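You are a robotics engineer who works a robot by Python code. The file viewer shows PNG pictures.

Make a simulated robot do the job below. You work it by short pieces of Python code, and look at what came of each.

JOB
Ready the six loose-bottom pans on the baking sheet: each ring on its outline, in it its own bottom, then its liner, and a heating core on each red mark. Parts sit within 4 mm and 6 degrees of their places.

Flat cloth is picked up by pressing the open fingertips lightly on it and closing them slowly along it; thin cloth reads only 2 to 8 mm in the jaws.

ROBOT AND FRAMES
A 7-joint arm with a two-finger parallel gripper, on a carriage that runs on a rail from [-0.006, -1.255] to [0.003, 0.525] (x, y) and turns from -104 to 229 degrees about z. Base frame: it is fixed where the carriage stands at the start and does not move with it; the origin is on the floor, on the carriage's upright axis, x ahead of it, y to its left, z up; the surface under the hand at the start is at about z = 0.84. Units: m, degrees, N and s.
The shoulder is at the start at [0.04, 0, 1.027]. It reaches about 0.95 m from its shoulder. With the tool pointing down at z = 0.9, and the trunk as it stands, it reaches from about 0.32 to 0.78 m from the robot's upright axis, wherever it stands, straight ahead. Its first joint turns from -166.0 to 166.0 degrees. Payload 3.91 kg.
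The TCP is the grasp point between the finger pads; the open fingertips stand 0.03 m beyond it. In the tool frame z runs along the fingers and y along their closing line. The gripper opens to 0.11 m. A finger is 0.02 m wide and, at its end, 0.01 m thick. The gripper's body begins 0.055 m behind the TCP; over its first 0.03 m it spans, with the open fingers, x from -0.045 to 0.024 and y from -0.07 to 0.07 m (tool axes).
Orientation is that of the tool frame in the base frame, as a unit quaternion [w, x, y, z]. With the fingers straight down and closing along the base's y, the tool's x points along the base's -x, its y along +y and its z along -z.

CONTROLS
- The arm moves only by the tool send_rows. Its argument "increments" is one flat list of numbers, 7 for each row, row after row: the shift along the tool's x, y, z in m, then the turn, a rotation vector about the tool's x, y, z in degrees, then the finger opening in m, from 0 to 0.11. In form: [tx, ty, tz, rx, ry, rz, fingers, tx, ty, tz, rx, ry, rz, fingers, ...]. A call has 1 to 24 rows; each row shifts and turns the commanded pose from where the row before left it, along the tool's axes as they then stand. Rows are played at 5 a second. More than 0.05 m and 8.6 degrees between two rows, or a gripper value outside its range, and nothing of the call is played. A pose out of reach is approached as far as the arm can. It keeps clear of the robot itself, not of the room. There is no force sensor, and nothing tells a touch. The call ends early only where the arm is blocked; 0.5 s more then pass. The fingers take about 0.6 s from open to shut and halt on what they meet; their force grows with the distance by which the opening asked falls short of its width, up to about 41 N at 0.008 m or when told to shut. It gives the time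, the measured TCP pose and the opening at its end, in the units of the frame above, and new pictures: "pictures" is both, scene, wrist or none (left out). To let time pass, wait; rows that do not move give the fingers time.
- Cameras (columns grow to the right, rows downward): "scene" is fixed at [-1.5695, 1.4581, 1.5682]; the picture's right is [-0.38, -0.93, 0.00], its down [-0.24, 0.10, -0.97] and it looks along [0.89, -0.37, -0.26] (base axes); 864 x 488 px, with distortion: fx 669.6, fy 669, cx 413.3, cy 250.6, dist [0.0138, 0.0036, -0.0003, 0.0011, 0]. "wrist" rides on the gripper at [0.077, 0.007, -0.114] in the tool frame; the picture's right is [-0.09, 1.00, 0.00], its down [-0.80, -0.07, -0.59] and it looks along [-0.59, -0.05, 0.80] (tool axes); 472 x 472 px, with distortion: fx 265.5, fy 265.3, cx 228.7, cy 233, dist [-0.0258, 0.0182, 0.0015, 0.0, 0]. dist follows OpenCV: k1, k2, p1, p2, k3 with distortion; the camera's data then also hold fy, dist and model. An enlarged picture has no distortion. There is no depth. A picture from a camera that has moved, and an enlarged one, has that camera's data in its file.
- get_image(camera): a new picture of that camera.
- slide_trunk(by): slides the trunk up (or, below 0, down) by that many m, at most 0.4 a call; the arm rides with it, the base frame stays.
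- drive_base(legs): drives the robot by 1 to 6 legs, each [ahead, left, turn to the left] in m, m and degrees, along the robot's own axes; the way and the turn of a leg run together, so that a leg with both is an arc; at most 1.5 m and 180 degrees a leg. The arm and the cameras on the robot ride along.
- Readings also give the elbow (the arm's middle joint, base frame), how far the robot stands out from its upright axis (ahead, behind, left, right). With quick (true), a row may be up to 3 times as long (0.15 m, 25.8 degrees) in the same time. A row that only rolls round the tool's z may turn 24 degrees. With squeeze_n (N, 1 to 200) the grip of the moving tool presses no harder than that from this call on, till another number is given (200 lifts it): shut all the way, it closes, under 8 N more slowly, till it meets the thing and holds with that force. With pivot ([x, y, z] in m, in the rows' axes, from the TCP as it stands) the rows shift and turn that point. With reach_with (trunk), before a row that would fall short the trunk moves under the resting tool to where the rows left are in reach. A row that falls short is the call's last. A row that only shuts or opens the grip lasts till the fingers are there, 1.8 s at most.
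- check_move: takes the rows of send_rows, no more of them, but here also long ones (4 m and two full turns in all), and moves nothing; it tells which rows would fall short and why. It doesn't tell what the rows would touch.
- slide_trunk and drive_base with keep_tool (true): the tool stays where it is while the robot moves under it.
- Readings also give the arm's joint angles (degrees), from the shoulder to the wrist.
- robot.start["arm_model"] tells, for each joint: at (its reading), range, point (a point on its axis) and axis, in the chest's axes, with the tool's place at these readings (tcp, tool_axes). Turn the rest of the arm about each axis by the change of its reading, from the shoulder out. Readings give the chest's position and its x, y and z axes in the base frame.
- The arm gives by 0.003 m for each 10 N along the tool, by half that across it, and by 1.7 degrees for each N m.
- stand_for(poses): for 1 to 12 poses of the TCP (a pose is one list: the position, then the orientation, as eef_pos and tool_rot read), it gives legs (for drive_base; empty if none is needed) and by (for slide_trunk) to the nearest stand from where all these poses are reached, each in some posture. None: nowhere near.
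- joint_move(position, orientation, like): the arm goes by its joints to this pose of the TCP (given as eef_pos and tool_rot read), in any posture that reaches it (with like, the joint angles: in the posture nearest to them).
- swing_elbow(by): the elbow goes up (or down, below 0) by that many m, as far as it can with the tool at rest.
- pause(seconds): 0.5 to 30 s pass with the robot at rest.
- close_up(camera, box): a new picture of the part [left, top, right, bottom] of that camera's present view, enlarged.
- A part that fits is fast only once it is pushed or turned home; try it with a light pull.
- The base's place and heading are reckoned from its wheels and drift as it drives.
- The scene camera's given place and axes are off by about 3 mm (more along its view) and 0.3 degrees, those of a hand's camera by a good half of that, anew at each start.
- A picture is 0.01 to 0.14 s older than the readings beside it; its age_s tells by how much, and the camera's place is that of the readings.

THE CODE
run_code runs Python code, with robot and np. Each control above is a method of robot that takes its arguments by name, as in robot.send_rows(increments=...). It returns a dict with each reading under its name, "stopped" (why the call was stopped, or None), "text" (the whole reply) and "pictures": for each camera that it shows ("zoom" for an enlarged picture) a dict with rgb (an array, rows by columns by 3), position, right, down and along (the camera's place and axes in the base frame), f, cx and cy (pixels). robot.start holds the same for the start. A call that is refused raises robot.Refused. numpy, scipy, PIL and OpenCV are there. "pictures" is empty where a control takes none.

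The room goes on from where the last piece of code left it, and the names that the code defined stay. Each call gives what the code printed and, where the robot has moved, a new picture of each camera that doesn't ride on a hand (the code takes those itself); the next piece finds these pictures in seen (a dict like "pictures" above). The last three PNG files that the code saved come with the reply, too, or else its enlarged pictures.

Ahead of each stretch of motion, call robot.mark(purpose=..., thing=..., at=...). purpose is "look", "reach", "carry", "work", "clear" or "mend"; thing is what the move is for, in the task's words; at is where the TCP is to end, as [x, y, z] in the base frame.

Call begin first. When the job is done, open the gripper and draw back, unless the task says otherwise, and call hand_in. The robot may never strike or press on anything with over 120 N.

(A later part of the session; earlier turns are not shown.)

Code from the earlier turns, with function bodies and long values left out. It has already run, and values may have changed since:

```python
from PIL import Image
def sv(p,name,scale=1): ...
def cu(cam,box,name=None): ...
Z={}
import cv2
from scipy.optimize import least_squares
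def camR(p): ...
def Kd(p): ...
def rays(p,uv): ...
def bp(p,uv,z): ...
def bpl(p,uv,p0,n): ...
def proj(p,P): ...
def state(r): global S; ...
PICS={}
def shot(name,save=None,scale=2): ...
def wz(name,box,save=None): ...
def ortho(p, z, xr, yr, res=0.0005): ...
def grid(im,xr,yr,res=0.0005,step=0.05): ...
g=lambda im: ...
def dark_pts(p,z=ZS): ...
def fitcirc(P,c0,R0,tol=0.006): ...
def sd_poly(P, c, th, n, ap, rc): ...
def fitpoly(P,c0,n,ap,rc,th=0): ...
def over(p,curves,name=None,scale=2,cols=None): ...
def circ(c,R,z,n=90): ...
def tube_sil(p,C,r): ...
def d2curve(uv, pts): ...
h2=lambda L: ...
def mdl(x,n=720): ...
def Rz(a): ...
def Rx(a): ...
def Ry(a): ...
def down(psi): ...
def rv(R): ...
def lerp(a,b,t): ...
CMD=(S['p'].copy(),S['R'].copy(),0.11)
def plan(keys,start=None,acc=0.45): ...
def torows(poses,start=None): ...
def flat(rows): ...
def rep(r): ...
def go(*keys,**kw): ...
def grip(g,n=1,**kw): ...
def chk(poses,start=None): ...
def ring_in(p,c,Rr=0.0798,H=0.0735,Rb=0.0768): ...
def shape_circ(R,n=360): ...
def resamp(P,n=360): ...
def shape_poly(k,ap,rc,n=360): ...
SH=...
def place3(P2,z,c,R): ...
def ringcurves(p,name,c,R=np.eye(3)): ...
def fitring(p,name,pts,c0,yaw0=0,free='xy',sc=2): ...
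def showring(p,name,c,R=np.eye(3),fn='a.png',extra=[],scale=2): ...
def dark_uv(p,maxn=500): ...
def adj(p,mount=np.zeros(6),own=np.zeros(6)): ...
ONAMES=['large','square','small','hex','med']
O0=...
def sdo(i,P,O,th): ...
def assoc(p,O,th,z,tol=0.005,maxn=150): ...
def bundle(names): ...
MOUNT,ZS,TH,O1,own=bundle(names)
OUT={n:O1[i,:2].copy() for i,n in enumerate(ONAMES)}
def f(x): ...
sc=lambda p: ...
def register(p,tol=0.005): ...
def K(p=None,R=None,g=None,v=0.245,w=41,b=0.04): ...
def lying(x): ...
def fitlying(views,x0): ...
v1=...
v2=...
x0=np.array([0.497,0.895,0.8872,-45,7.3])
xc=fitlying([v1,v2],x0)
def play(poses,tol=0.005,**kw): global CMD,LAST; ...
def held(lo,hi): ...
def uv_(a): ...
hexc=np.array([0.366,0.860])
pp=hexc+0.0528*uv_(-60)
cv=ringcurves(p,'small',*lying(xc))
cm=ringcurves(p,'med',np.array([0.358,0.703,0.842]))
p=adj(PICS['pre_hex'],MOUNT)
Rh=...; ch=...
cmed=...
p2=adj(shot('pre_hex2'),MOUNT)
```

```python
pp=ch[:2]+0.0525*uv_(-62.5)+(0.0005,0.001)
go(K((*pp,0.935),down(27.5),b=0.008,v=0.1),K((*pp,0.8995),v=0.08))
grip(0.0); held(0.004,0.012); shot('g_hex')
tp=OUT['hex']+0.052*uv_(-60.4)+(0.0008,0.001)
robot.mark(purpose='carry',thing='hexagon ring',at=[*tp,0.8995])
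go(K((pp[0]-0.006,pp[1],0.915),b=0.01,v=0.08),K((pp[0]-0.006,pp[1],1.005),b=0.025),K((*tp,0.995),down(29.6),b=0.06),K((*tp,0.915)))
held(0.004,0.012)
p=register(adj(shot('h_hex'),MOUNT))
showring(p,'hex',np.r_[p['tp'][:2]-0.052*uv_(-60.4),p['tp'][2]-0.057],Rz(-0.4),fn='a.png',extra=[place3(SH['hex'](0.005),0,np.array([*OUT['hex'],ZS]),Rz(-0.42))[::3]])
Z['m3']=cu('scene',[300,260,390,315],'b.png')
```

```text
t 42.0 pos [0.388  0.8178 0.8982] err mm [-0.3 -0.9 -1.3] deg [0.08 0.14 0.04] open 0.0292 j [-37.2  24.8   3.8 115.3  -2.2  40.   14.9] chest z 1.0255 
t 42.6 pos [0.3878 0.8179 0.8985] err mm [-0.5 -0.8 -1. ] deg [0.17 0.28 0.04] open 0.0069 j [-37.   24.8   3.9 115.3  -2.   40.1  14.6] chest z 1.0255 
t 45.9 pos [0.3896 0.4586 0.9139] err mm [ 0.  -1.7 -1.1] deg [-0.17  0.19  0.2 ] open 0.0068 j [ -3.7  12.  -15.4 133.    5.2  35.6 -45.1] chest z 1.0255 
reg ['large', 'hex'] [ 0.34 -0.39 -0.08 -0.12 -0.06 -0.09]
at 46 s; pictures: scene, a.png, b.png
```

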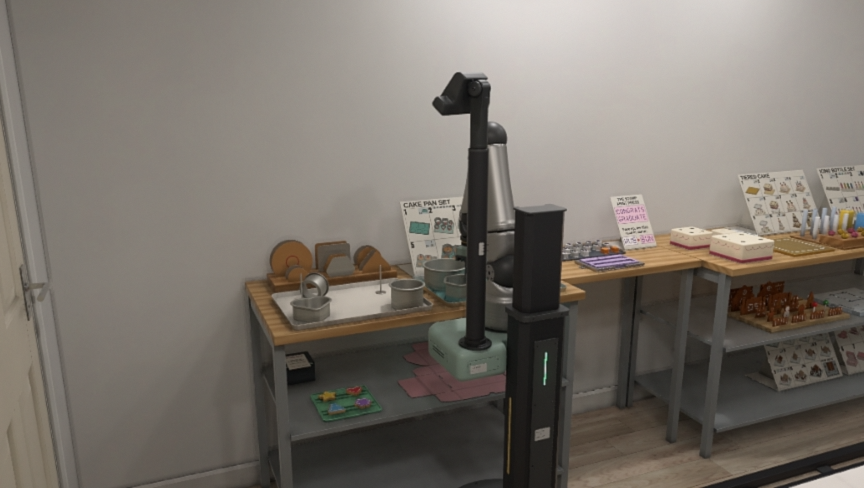

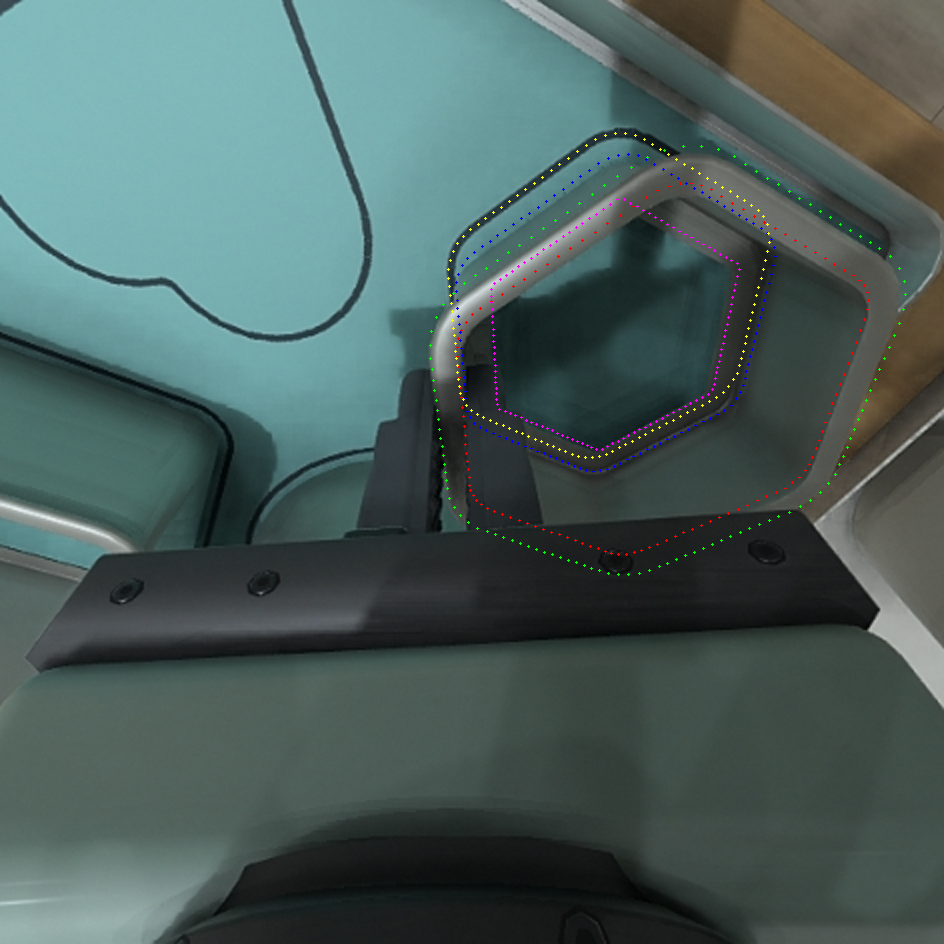

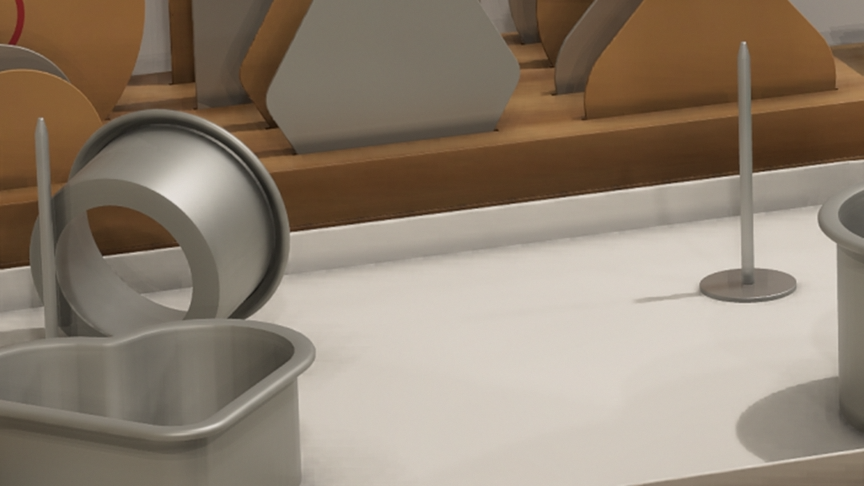

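```python
p=register(adj(PICS['h_hex'],MOUNT))
c,R=fitring(p,'hex',dict(ro=[(431,345),(440,420),(560,222),(690,154),(800,212),(893,275),(880,385),(828,490)],ri=[(462,330),(570,253),(680,197),(780,245),(864,300),(840,410)],li=[(700,250),(730,272),(715,370),(660,420),(560,437)]),np.r_[p['tp'][:2]-0.052*uv_(-60.4),p['tp'][2]-0.057],-0.4,free='xyzabw')
top=c+R@[0,0,0.049]; d=top[:2]-OUT['hex']; print('top centre - outline',d,'bottom z',c[2])
showring(p,'hex',c,R,fn='a.png')
```

```text
reg ['large', 'hex'] [ 0.34 -0.39 -0.08 -0.12 -0.06 -0.09]
hex fit [ 0.3652  0.5053  0.8577  1.4229  0.7188 -2.9659] res [ 0.   1.8 -0.8 -1.   1.1 -0.5 -0.7 -0.1 -0.  -0.8  1.5  1.1 -0.5 -3.   0.4  1.5  2.2  2.8  0.5]
top centre - outline [ 0.0027 -0.0004] bottom z 0.8576624987894699
at 46 s; pictures: a.png
```

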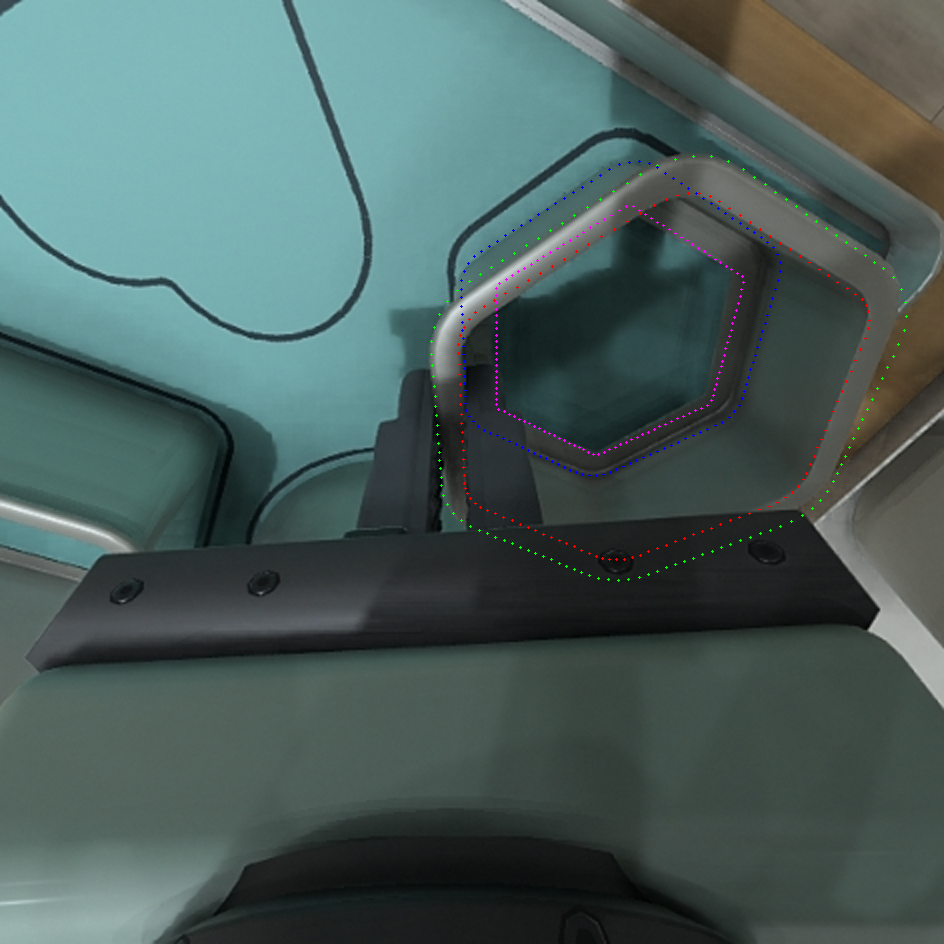

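```python
def orthoshow(p,z,c,half,curves=[],fn=None,res=0.0002):
    xr=(c[0]-half,c[0]+half); yr=(c[1]-half,c[1]+half); im=ortho(p,z,xr,yr,res)
    C=[(255,0,0),(0,255,0),(0,0,255),(255,0,255),(255,255,0),(0,255,255)]
    for i,cv in enumerate(curves):
        for a in cv: cv2.circle(im,(int(round((yr[1]-a[1])/res)),int(round((xr[1]-a[0])/res))),1,C[i%6],-1)
    if fn: Image.fromarray(im).save(fn)
    return im
o=lambda n,off,c,w=-0.42:place3(SH[n](off),0,np.array([c[0],c[1],0]),Rz(w))[::3]
q=register(adj(wz('h_hex_z',[200,50,472,322]),MOUNT))
orthoshow(q,0.9065,OUT['hex'],0.08,[o('hex',0.0076,OUT['hex']),o('hex',0.0008,OUT['hex'])],'a.png')
orthoshow(q,0.8585,OUT['hex'],0.08,[o('hex',-0.01,OUT['hex']),o('hex',0.0,OUT['hex'])],'b.png')
```

```text
reg ['hex'] [ 0.36 -0.47 -0.07 -0.15 -0.1  -0.05]
at 46 s; pictures: a.png, b.png
```

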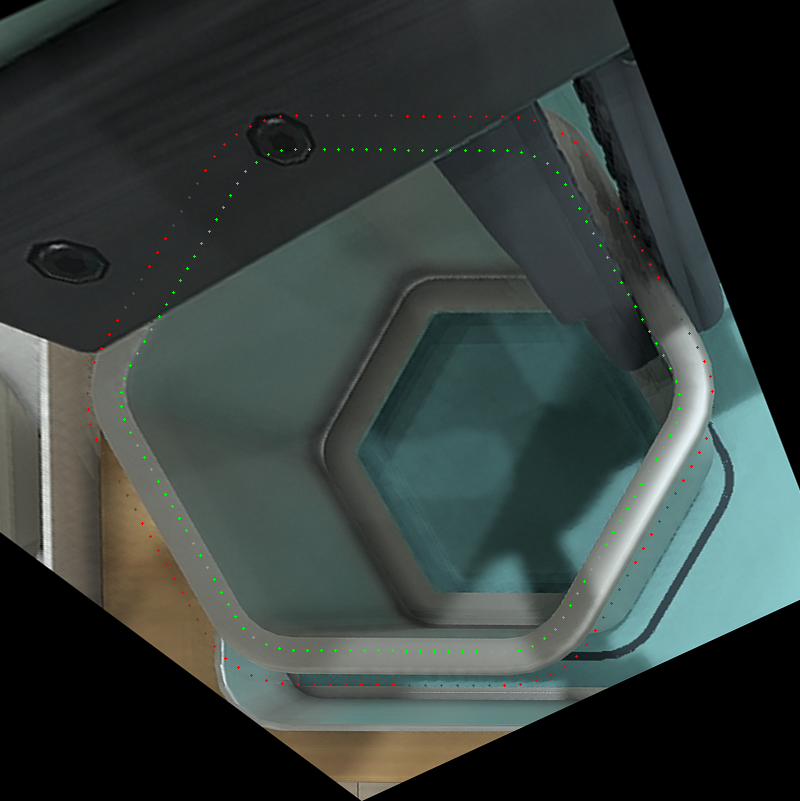

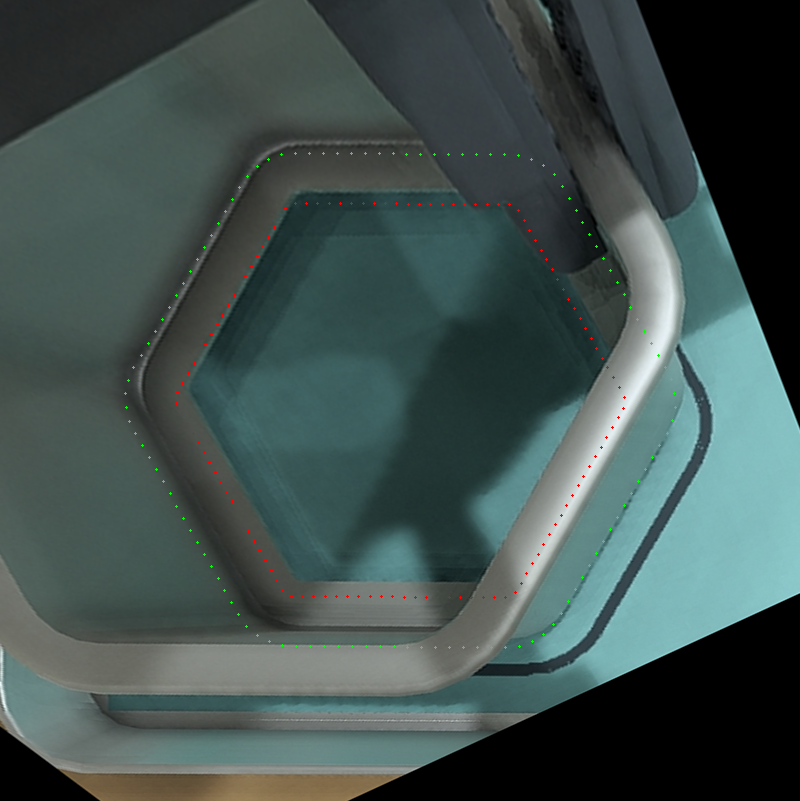

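```python
tp2=CMD[0][:2]+(-0.0026,0.0005)
go(K((*tp2,0.908),b=0.004,v=0.05),K((*tp2,0.8997),v=0.04))
robot.mark(purpose='clear',thing='hexagon ring',at=[*tp2,0.99])
grip(0.03)
q=register(adj(shot('r_hex'),MOUNT))
a=orthoshow(q,ZS+0.0012,OUT['hex'],0.08,[o('hex',-0.0104,OUT['hex']),o('hex',0.005,OUT['hex'])],'a.png')
Z['m4']=cu('scene',[285,262,345,312],'b.png')
xr=(0.29,0.44); yr=(0.28,0.43)
Image.fromarray(grid(np.maximum(ortho(register(adj(PICS['h_hex'],MOUNT)),ZS,xr,yr,0.0002)//2+ortho(register(adj(PICS['drive'],MOUNT)),ZS,xr,yr,0.0002)//2,0),xr,yr,0.0002,0.02)).save('c.png')
```

```text
t 46.7 pos [0.3851 0.4591 0.8996] err mm [-1.9 -1.7 -0.1] deg [0.27 0.31 0.06] open 0.0069 j [ -3.   13.7 -14.7 134.    6.7  33.1 -46.5] chest z 1.0255 
t 47.2 pos [0.3852 0.4596 0.8982] err mm [-1.8 -1.2 -1.5] deg [ 0.03 -0.11  0.06] open 0.0298 j [ -3.   13.7 -14.7 134.4   6.7  32.4 -46.5] chest z 1.0255 
reg ['large', 'hex'] [ 0.29 -0.82  0.05 -0.19 -0.09 -0.04]
reg ['large', 'hex'] [ 0.34 -0.39 -0.08 -0.12 -0.06 -0.09]
reg ['large', 'square', 'small', 'hex'] [-0.35 -0.3  -0.02 -0.05  0.11 -0.01]
at 47 s; pictures: scene, a.png, b.png, c.png
```

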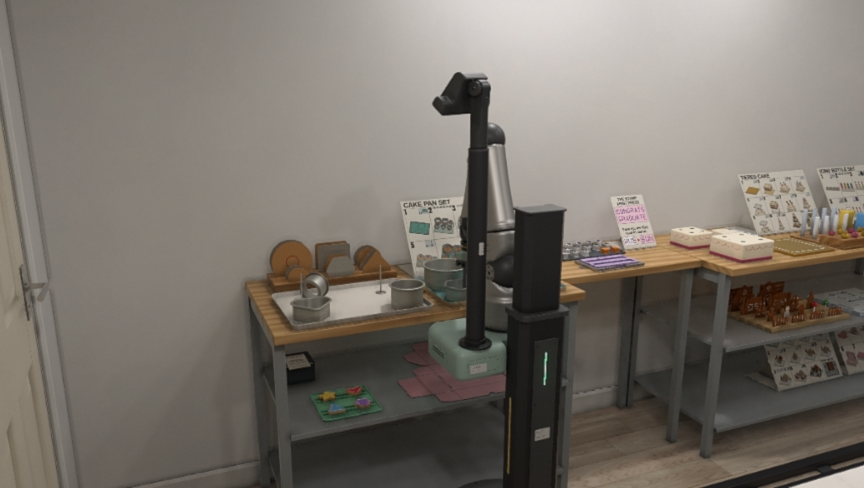

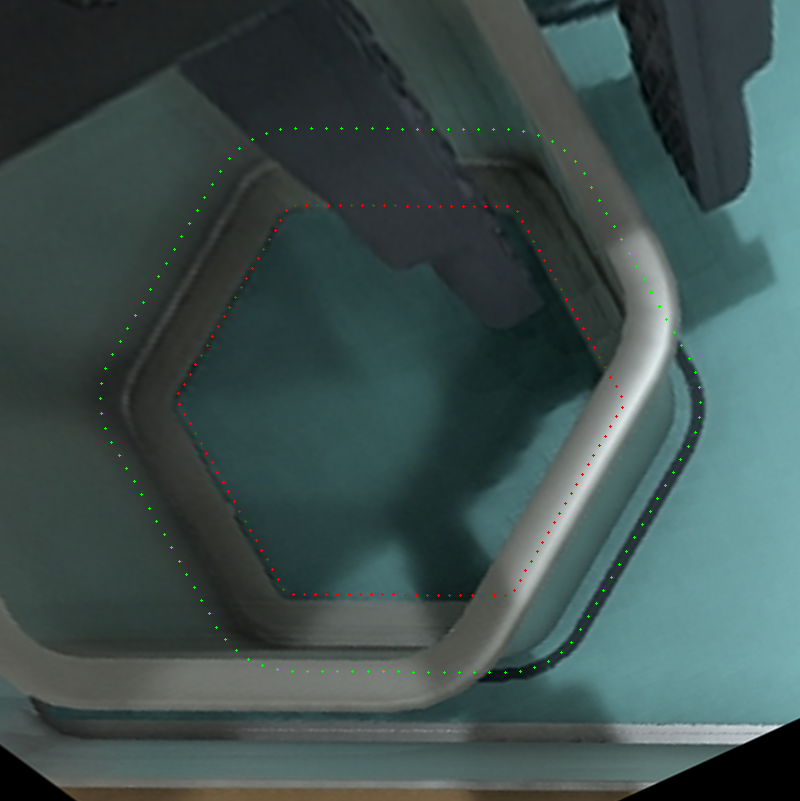

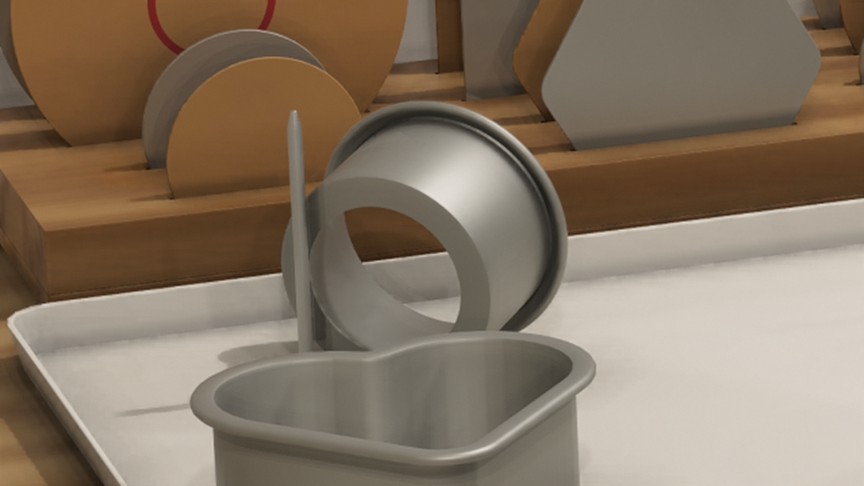

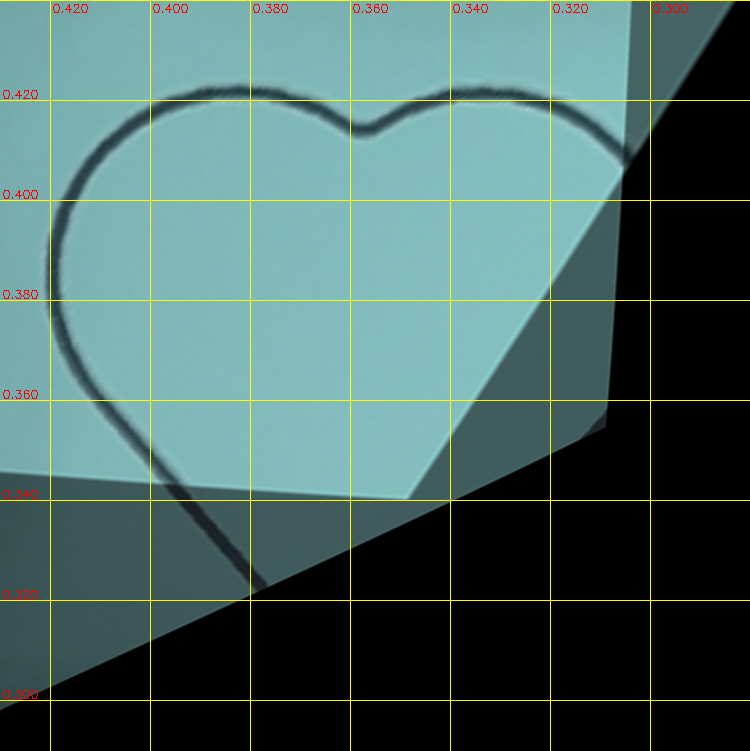

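```python
def shape_heart(o,n=360,Rl=0.032,rc=0.0124,L=0.0577,w=0.025):
    al=np.radians(41.8); Rr=Rl+o; r=max(rc+o,0.0003)
    a0=np.arctan2(-w,np.sqrt(max(Rr**2-w**2,1e-8))); t=np.linspace(a0,np.pi/2+al,80)
    lobe=np.c_[Rr*np.cos(t),w+Rr*np.sin(t)]; t=np.linspace(np.pi/2+al,np.pi,20); tip=np.c_[-L+r*np.cos(t),r*np.sin(t)]
    h=np.r_[lobe,tip]; return resamp(np.r_[h,(h*[1,-1])[::-1][1:-1]],n)
SH['heart']=shape_heart; OUT['heart']=np.array([0.3845,0.3575])
v1=(sc(Z['m4']),dict(ro=[(327,170),(360,122),(425,101),(500,122),(550,175),(567,240),(555,295),(525,328)],bo=[(282,255),(305,202),(365,177),(430,195),(475,245),(490,300),(290,300)],li=[(310,260),(330,220),(375,206),(425,225),(455,265),(461,300),(325,312)]),1,0.3)
xs=fitlying([v1],np.array([0.57,0.96,0.8872,-35,7.3]))
cs,Rs=lying(xs); print('bottom centre',cs)
q=v1[0]; print('pin tip',bp(q,[(294,110)],0.9415))
chh,Rhh=fitring(q,'heart',dict(ro=[(190,403),(215,372),(300,352),(480,331),(560,340),(596,370),(560,420),(440,466),(330,452),(230,430)]),(0.385,1.012,0.842),free='xyw',sc=1)
showring(q,'small',cs,Rs,fn='a.png',scale=1,extra=[ringcurves(q,'heart',chh,Rhh)['ro'][::3],ringcurves(q,'heart',chh,Rhh)['ri'][::3]])
```

```text
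[  0.558    0.951    0.8872 -39.4787   7.5149] [-0.   0.2  0.6  0.1 -0.1  0.6  0.4 -0.4 -0.   0.3 -0.4 -0.8 -0.5  0.2 -0.4 -0.6 -0.4  0.3  0.1  0.   0.3  0.  -0.1  0.1]
bottom centre [0.5209 0.9815 0.8808]
pin tip [[0.5321 1.0076 0.9415]]
heart fit [ 0.3844  1.0113  0.842   0.      0.     -1.7748] res [-0.6  0.   2.1  0.8  1.1  0.3 -8.3  4.6  3.9  6.1]
at 47 s; pictures: a.png
```

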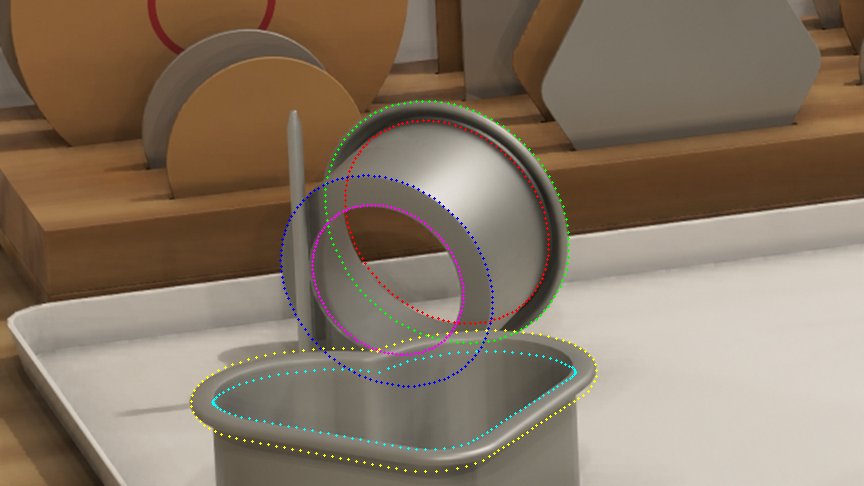

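```python
def frame(z,x):
    z=np.array(z,float); z/=np.linalg.norm(z); x=np.array(x,float); x-=z*(x@z); x/=np.linalg.norm(x); return np.c_[x,np.cross(z,x),z]
def chkp(pl,start=None):
    n=len(pl); idx=sorted(set(np.linspace(0,n-1,min(n,24)).round().astype(int))); t=chk([pl[i] for i in idx],start); print(n,'rows:',t); return t
sd=lambda a:np.sin(np.radians(a)); cd=lambda a:np.cos(np.radians(a)); ZU=np.array([0,0,1.])
a=np.r_[uv_(xs[3]),0]; Rp=frame(-a*sd(43)-ZU*cd(43),-a)
tcp=xs[:3]-0.012*Rp[:,2]; pre=tcp-0.075*Rp[:,2]; print(tcp,pre)
pl=plan([K((*CMD[0][:2],1.0),b=0.05),K(pre+(-0.02,-0.03,0.07),Rp,0.11,b=0.05),K(pre)])
t=chkp(pl)
if 'every row' in t:
    robot.mark(purpose='mend',thing='small round ring',at=list(tcp))
    play(pl)
    p=adj(shot('pre_small2'),MOUNT); showring(p,'small',*lying(xs),fn='a.png')
    Z['m5']=cu('scene',[262,215,402,320],'b.png')
```

```text
[0.5643 0.9458 0.896 ] [0.6038 0.9132 0.9508]
16 rows: every row is in reach
t 50.9 pos [0.6024 0.9131 0.9502] err mm [-1.4 -0.1 -0.6] deg [0.   0.1  0.18] open 0.11 j [-25.   71.   -3.9  27.4  42.1 101.9  63.9] chest z 1.0265
at 51 s; pictures: scene, a.png, b.png
```

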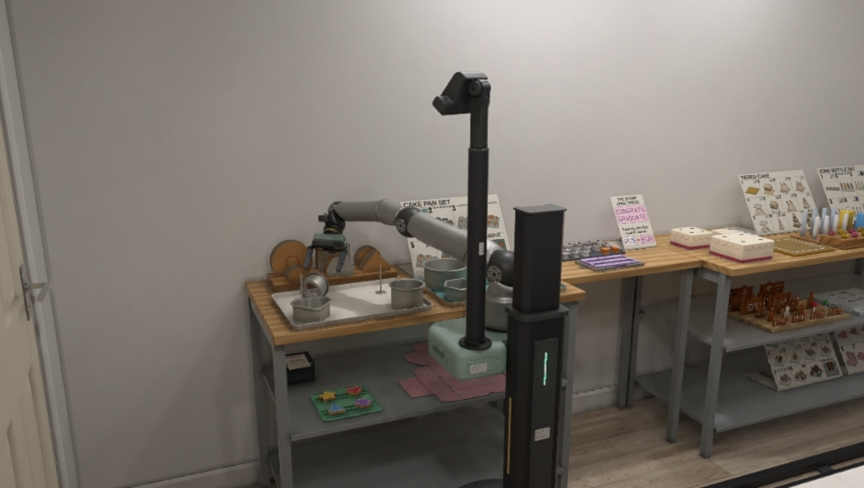

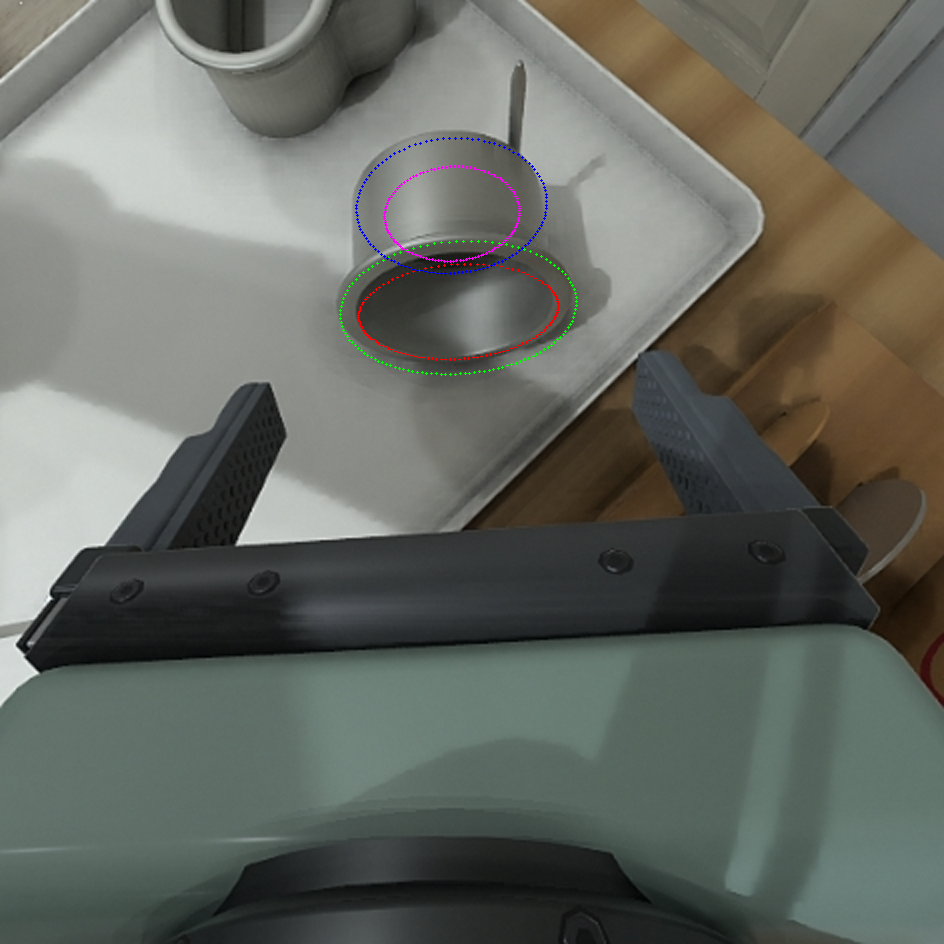

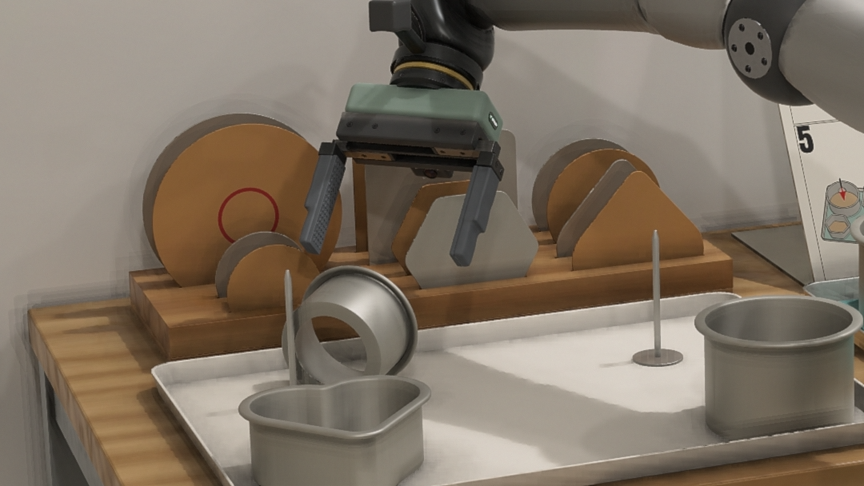

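```python
p=adj(PICS['pre_small2'],MOUNT)
v2=(p,dict(ro=[(336,305),(370,255),(450,233),(530,247),(574,295),(540,348),(450,368),(375,355)],bo=[(352,190),(385,145),(450,130),(510,145),(543,190)]),2,1)
xs2=fitlying([v2],xs)
assert np.linalg.norm(xs2[:3]-xs[:3])<0.006
tcp=xs2[:3]-0.012*Rp[:,2]+(0.001,0,0.0005)
go(K(tcp-0.04*Rp[:,2],b=0.01,v=0.1),K(tcp,v=0.08))
play([(CMD[0],CMD[1],g) for g in (0.1,0.094,0.088,0.08,0.075)],tol=0.006); held(0.08,0.097)
shot('g_small2')
robot.mark(purpose='mend',thing='small round ring',at=list(tcp+(0,-0.03,0.12)))
go(K(tcp+0.006*a+(0,0,0.02),b=0.01,v=0.08),K(tcp+(-0.005,-0.035,0.125),v=0.15)); held(0.08,0.097)
p=adj(shot('l_small2'),MOUNT)
c_,R_=lying(np.r_[p['tp']+0.012*Rp[:,2],xs2[3:]]); showring(p,'small',c_,R_,fn='a.png')
Z['m6']=cu('scene',[262,195,402,320],'b.png')
```

```text
[  0.5552   0.9513   0.8882 -39.8521   7.3245] [ 1.   0.   0.5 -0.3 -0.1  0.4 -1.1 -1.6  0.1 -0.1 -0.8 -1.5  0.1  0.2  0. ]
t 52.3 pos [0.5607 0.9453 0.8983] err mm [-1.9 -0.8  0.8] deg [0.08 0.12 0.  ] open 0.11 j [-30.2  66.2  -6.   46.2  44.3  89.6  57.1] chest z 1.0279 
t 53.6 pos [0.5607 0.9454 0.8982] err mm [-1.9 -0.7  0.7] deg [0.08 0.12 0.  ] open 0.091 j [-30.2  66.2  -6.   46.2  44.3  89.6  57.1] chest z 1.0279 
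t 55.3 pos [0.5585 0.9093 1.0219] err mm [ 0.9 -1.8 -0.6] deg [0.08 0.12 0.  ] open 0.091 j [-27.8  54.7  -5.7  48.8  42.7  97.8  61. ] chest z 1.0279
at 55 s; pictures: scene, a.png, b.png
```

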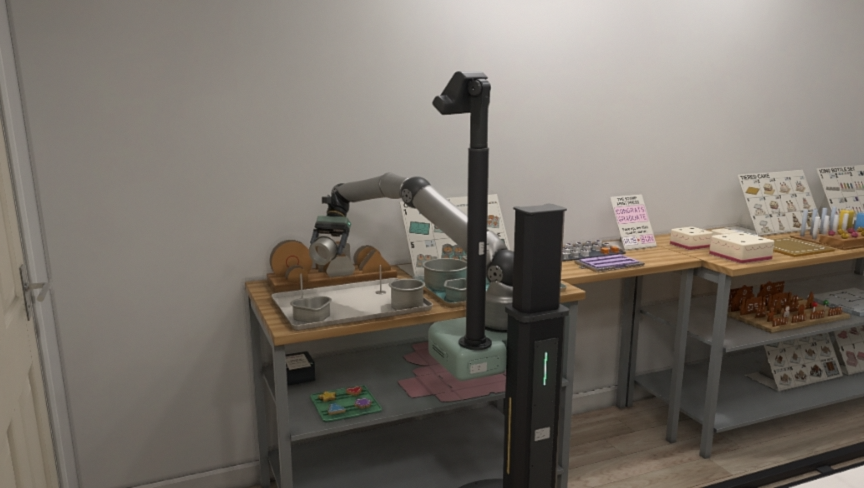

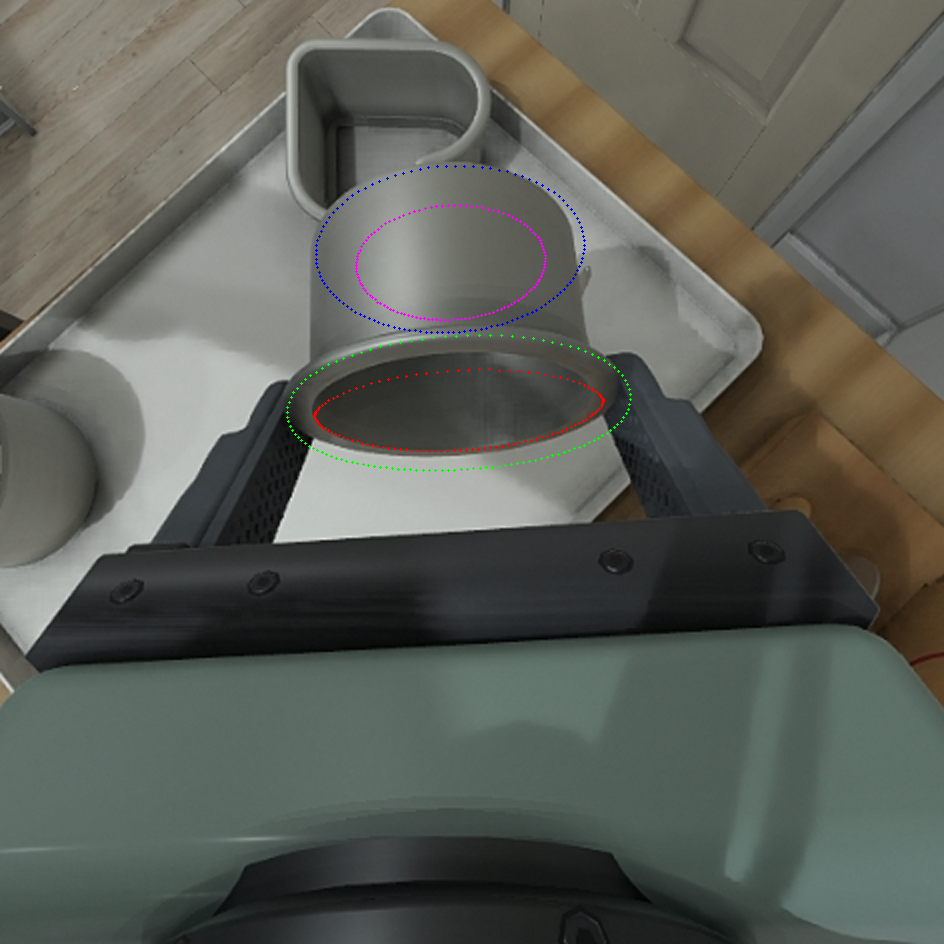

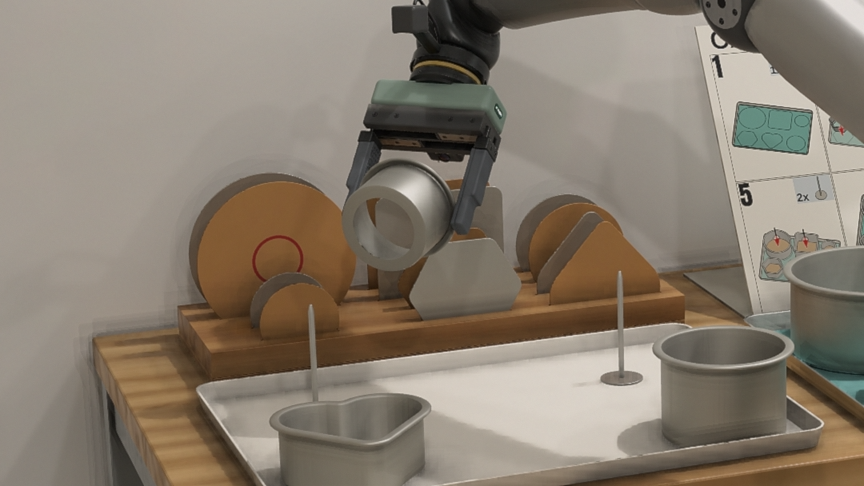

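```python
def fitfree(views,x0):
    sca=np.array([1e-3]*3+[1,1])
    def f(u):
        x=x0+(u-10)*sca; c,R=lying(x); r=[]
        for p,pts,s_,wt in views:
            cv=ringcurves(p,'small',c,R); cv['li']=place3(SH['small'](-0.010),0,c,R)
            r+=[wt*d2curve(proj(p,cv[k]),(np.array(v,float)+0.5)/s_-0.5) for k,v in pts.items()]
        return np.concatenate(r)
    s=least_squares(f,np.full(5,10.),loss='soft_l1',diff_step=1e-3); x=x0+(s.x-10)*sca; print(x,s.fun.round(1)); return x
p=adj(PICS['l_small2'],MOUNT)
v2=(p,dict(ro=[(286,400),(330,358),(450,331),(570,344),(626,385),(560,438),(440,456),(340,446)],bo=[(313,235),(360,185),(450,162),(530,178),(572,220)]),2,1)
xh=fitfree([v2],np.r_[p['tp']+0.012*Rp[:,2],xs2[3:]])
c_,R_=lying(xh); rim_t=CMD[1].T@(xh[:3]-p['tp']); ax_t=CMD[1].T@R_[:,2]; print(rim_t,ax_t,np.degrees(np.arctan2(ax_t[0],-ax_t[2])))
showring(p,'small',c_,R_,fn='a.png'); showring(sc(Z['m6']),'small',c_,R_,fn='b.png',scale=1.5)
tl=np.degrees(np.arctan2(-ax_t[0],-ax_t[2])); ap=np.array([0,1.,0])
Rq=frame(ap*sd(tl)-ZU*cd(tl),-ap); print('tilt',tl,'axis',Rq@ax_t)
tq=np.r_[OUT['small'],ZS+0.0485]-Rq@rim_t; print(tq)
pl=plan([K((0.52,0.55,1.05),down(22),b=0.15),K(tq+(0,0.0,0.12),Rq,b=0.04),K(tq+(0,0,0.02),v=0.15)]); chkp(pl)
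```

```text
[  0.5483   0.916    1.009  -39.6526   5.1928] [-0.7  0.1 -0.4  0.3 -3.4 -0.   0.2  0.6 -0.4  0.7  0.1  0.   0.5]
[ 0.0001 -0.0014  0.0177] [-0.6666 -0.003  -0.7454] -41.80719373275342
tilt 41.80719373275342 axis [ 0.003 -0.     1.   ]
[0.538  0.1801 0.9042]
23 rows: every row is in reach
at 55 s; pictures: scene, a.png, b.png
```

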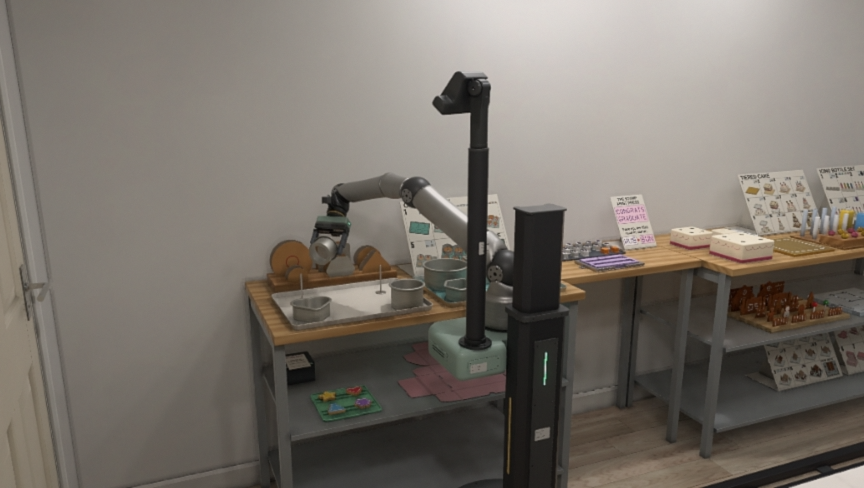

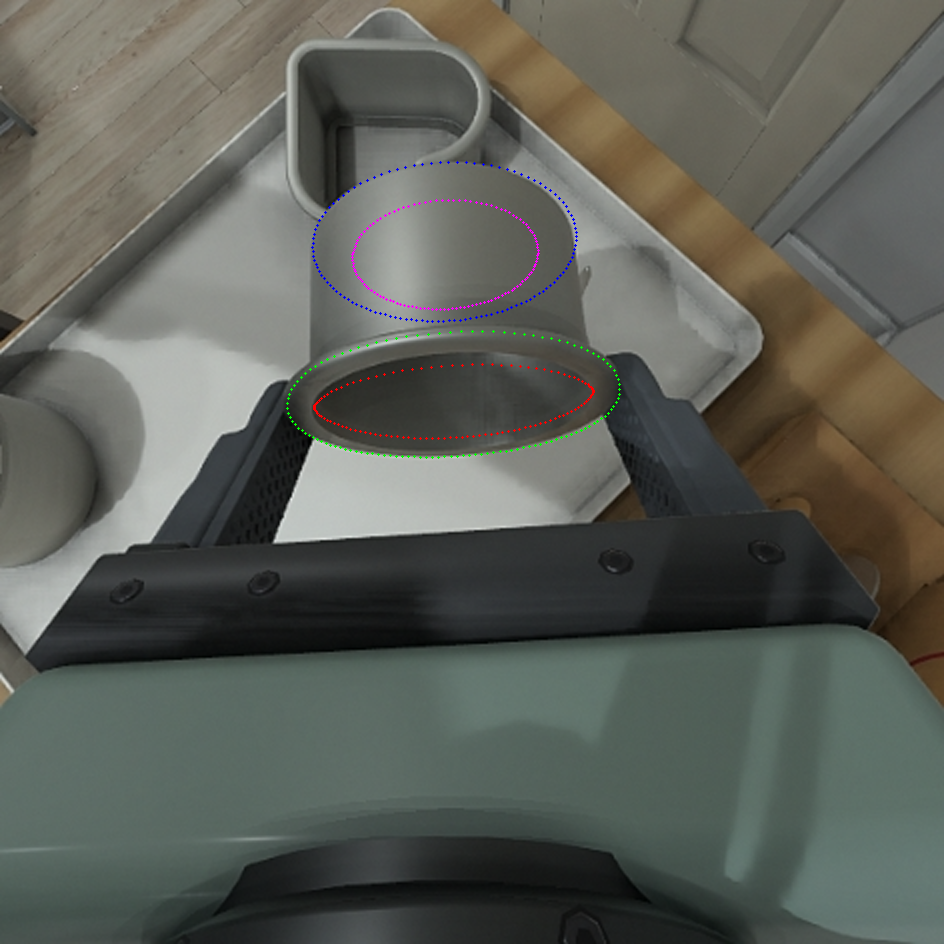

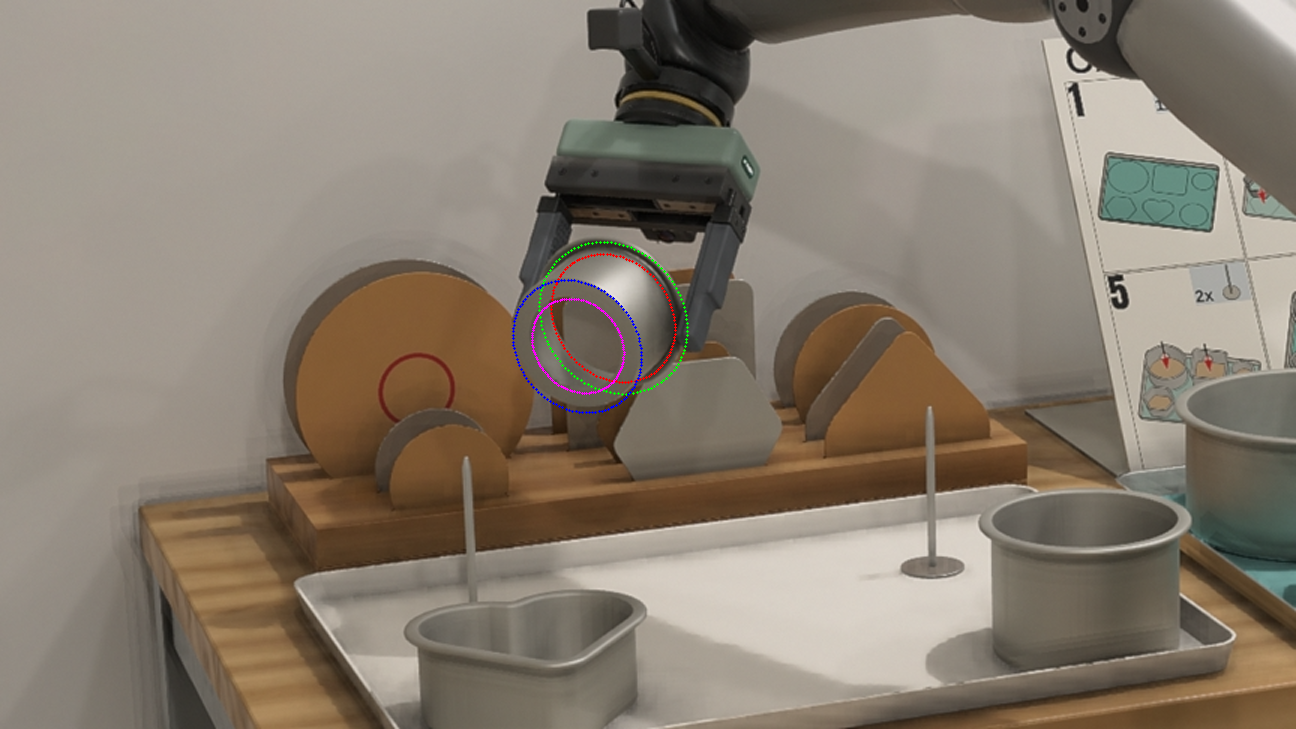

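```python
robot.mark(purpose='carry',thing='small round ring',at=list(tq))
play(pl); held(0.08,0.097)
p=register(adj(shot('h_small2'),MOUNT))
rimc=p['tp']+CMD[1]@rim_t
showring(p,'small',rimc-(0,0,0.0485),fn='a.png',extra=[circ(O1[2],O1[2,2],ZS)])
Z['m7']=cu('scene',[490,210,600,310],'b.png')
```

```text
t 60.2 pos [0.5371 0.1792 0.9244] err mm [-0.9 -0.9  0.2] deg [ 0.14 -0.04 -0.36] open 0.091 j [  43.5   58.9   -1.9   55.5   30.3   96.8 -139.4] chest z 1.0268 
reg ['square', 'small', 'med'] [ 0.74 -0.87 -1.17 -0.4  -0.07 -0.19]
at 60 s; pictures: scene, a.png, b.png
```

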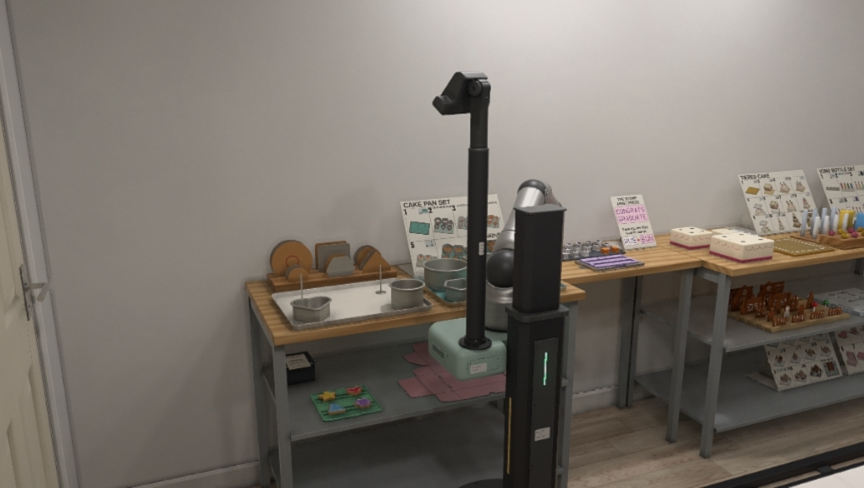

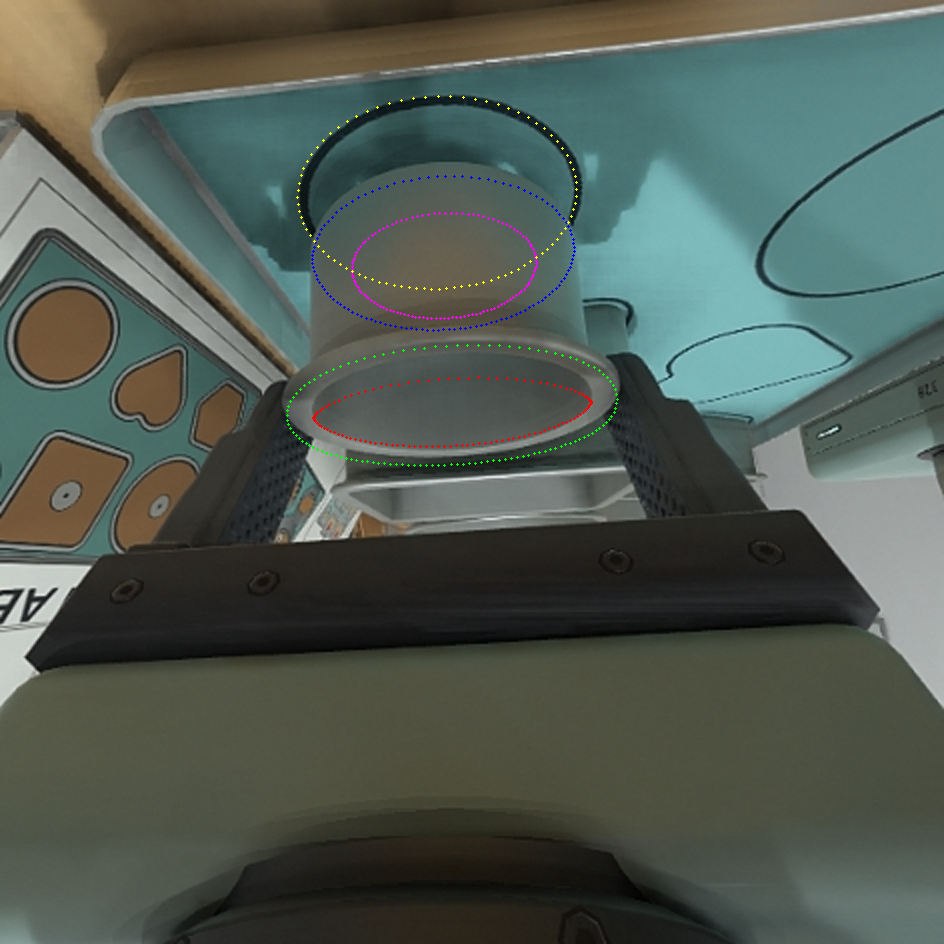

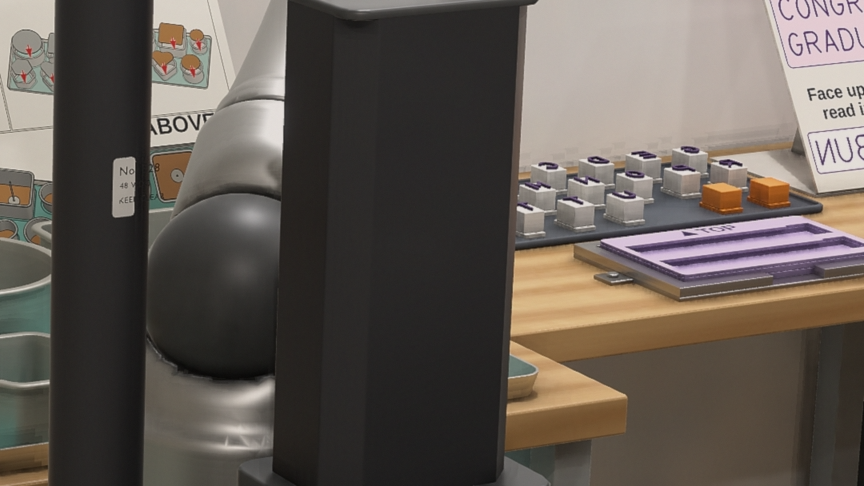

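```python
def bundle2(names):
    A=[assoc(adj(PICS[n],MOUNT),O1,TH,ZS,0.004,100) for n in names]
    def un(x): return x[:6],0.842+x[6]*1e-3,-0.007+x[7]*1e-2,O0+x[8:23].reshape(5,3)*1e-3,x[23:].reshape(-1,6)
    def f(x):
        m,z,th,O,own=un(x); r=[m[:3]/1.7,m[3:]/0.17]
        for n,a,o in zip(names,A,own):
            q=adj(PICS[n],m,o)
            for i,uv in a:
                e=sdo(i,bp(q,uv,z)[:,:2],O,th)/0.0008; r.append(np.sign(e)*np.sqrt(4*np.log1p(e**2/4))/np.sqrt(6))
            r.append(o[:3]/(0.5 if n!='start' else 2.0)); r.append(o[3:]/0.15)
        return np.concatenate(r)
    s=least_squares(f,np.full(23+6*len(names),1e-3)); return un(s.x)
names=['start','drive','pre_large','g_large','l_large','p_large','r_large','h_square','r_square','h_small','h_hex','r_hex','h_small2']
M2,Z2,T2,O2,own=bundle2(names); print(M2,Z2,np.degrees(T2)); print(O2); print(own.round(2))
MOUNT,ZS,TH,O1=M2,Z2,T2,O2
for i,n in enumerate(ONAMES): OUT[n]=O1[i,:2].copy()
p=adj(PICS['h_small2'],MOUNT,own[-1])
v2=(p,dict(ro=[(286,400),(330,358),(450,331),(570,344),(621,385),(560,438),(440,457),(340,446)],ri=[(314,412),(590,395)],bo=[(313,235),(360,185),(450,162),(530,178),(572,220)]),2,1)
xh2=fitfree([v2],np.r_[rimc,90,88]); c_,R_=lying(xh2); print('bottom-outline',c_-np.r_[OUT['small'],ZS],'rim',xh2[:2]-OUT['small'])
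showring(p,'small',c_,R_,fn='a.png',extra=[circ(O1[2],O1[2,2],ZS)])
```

```text
[ 0.6564 -1.3021 -2.5303  0.0292  0.0858  0.096 ] 0.8432813666671539 -0.3711224329020303
[[0.5169 0.4893 0.0802]
 [0.5256 0.3224 0.0682]
 [0.5363 0.1917 0.0431]
 [0.3601 0.5053 0.0544]
 [0.3647 0.2125 0.056 ]]
[[-1.48 -0.03  0.05  0.03  0.01  0.02]
 [-0.32 -0.15  0.06 -0.08  0.12 -0.04]
 [ 0.08 -0.18 -0.02 -0.03  0.01  0.01]
 [-0.07  0.21 -0.06  0.06  0.    0.  ]
 [ 0.13  0.06  0.02  0.02 -0.07  0.06]
 [ 0.03  0.    0.03  0.02  0.   -0.06]
 [ 0.06 -0.22  0.05 -0.07 -0.04  0.03]
 [-0.01  0.08  0.05  0.03 -0.   -0.01]
 [-0.2  -0.   -0.19  0.02  0.07 -0.05]
 [ 0.21  0.47  0.18  0.15 -0.09  0.05]
 [ 0.18  0.07 -0.05  0.02 -0.02 -0.04]
 [ 0.06 -0.22  0.05 -0.06 -0.04  0.02]
 [-0.06 -0.11 -0.13 -0.03  0.02 -0.  ]]
[ 0.5357  0.1876  0.91   90.8523 90.1777] [-0.5  0.1 -0.3  0.3 -1.1 -0.  -0.1  1.  -0.6  0.5 -0.   0.8  0.1 -0.2  0.1]
bottom-outline [-0.0006 -0.0039  0.0182] rim [-0.0006 -0.0041]
at 60 s; pictures: a.png
```

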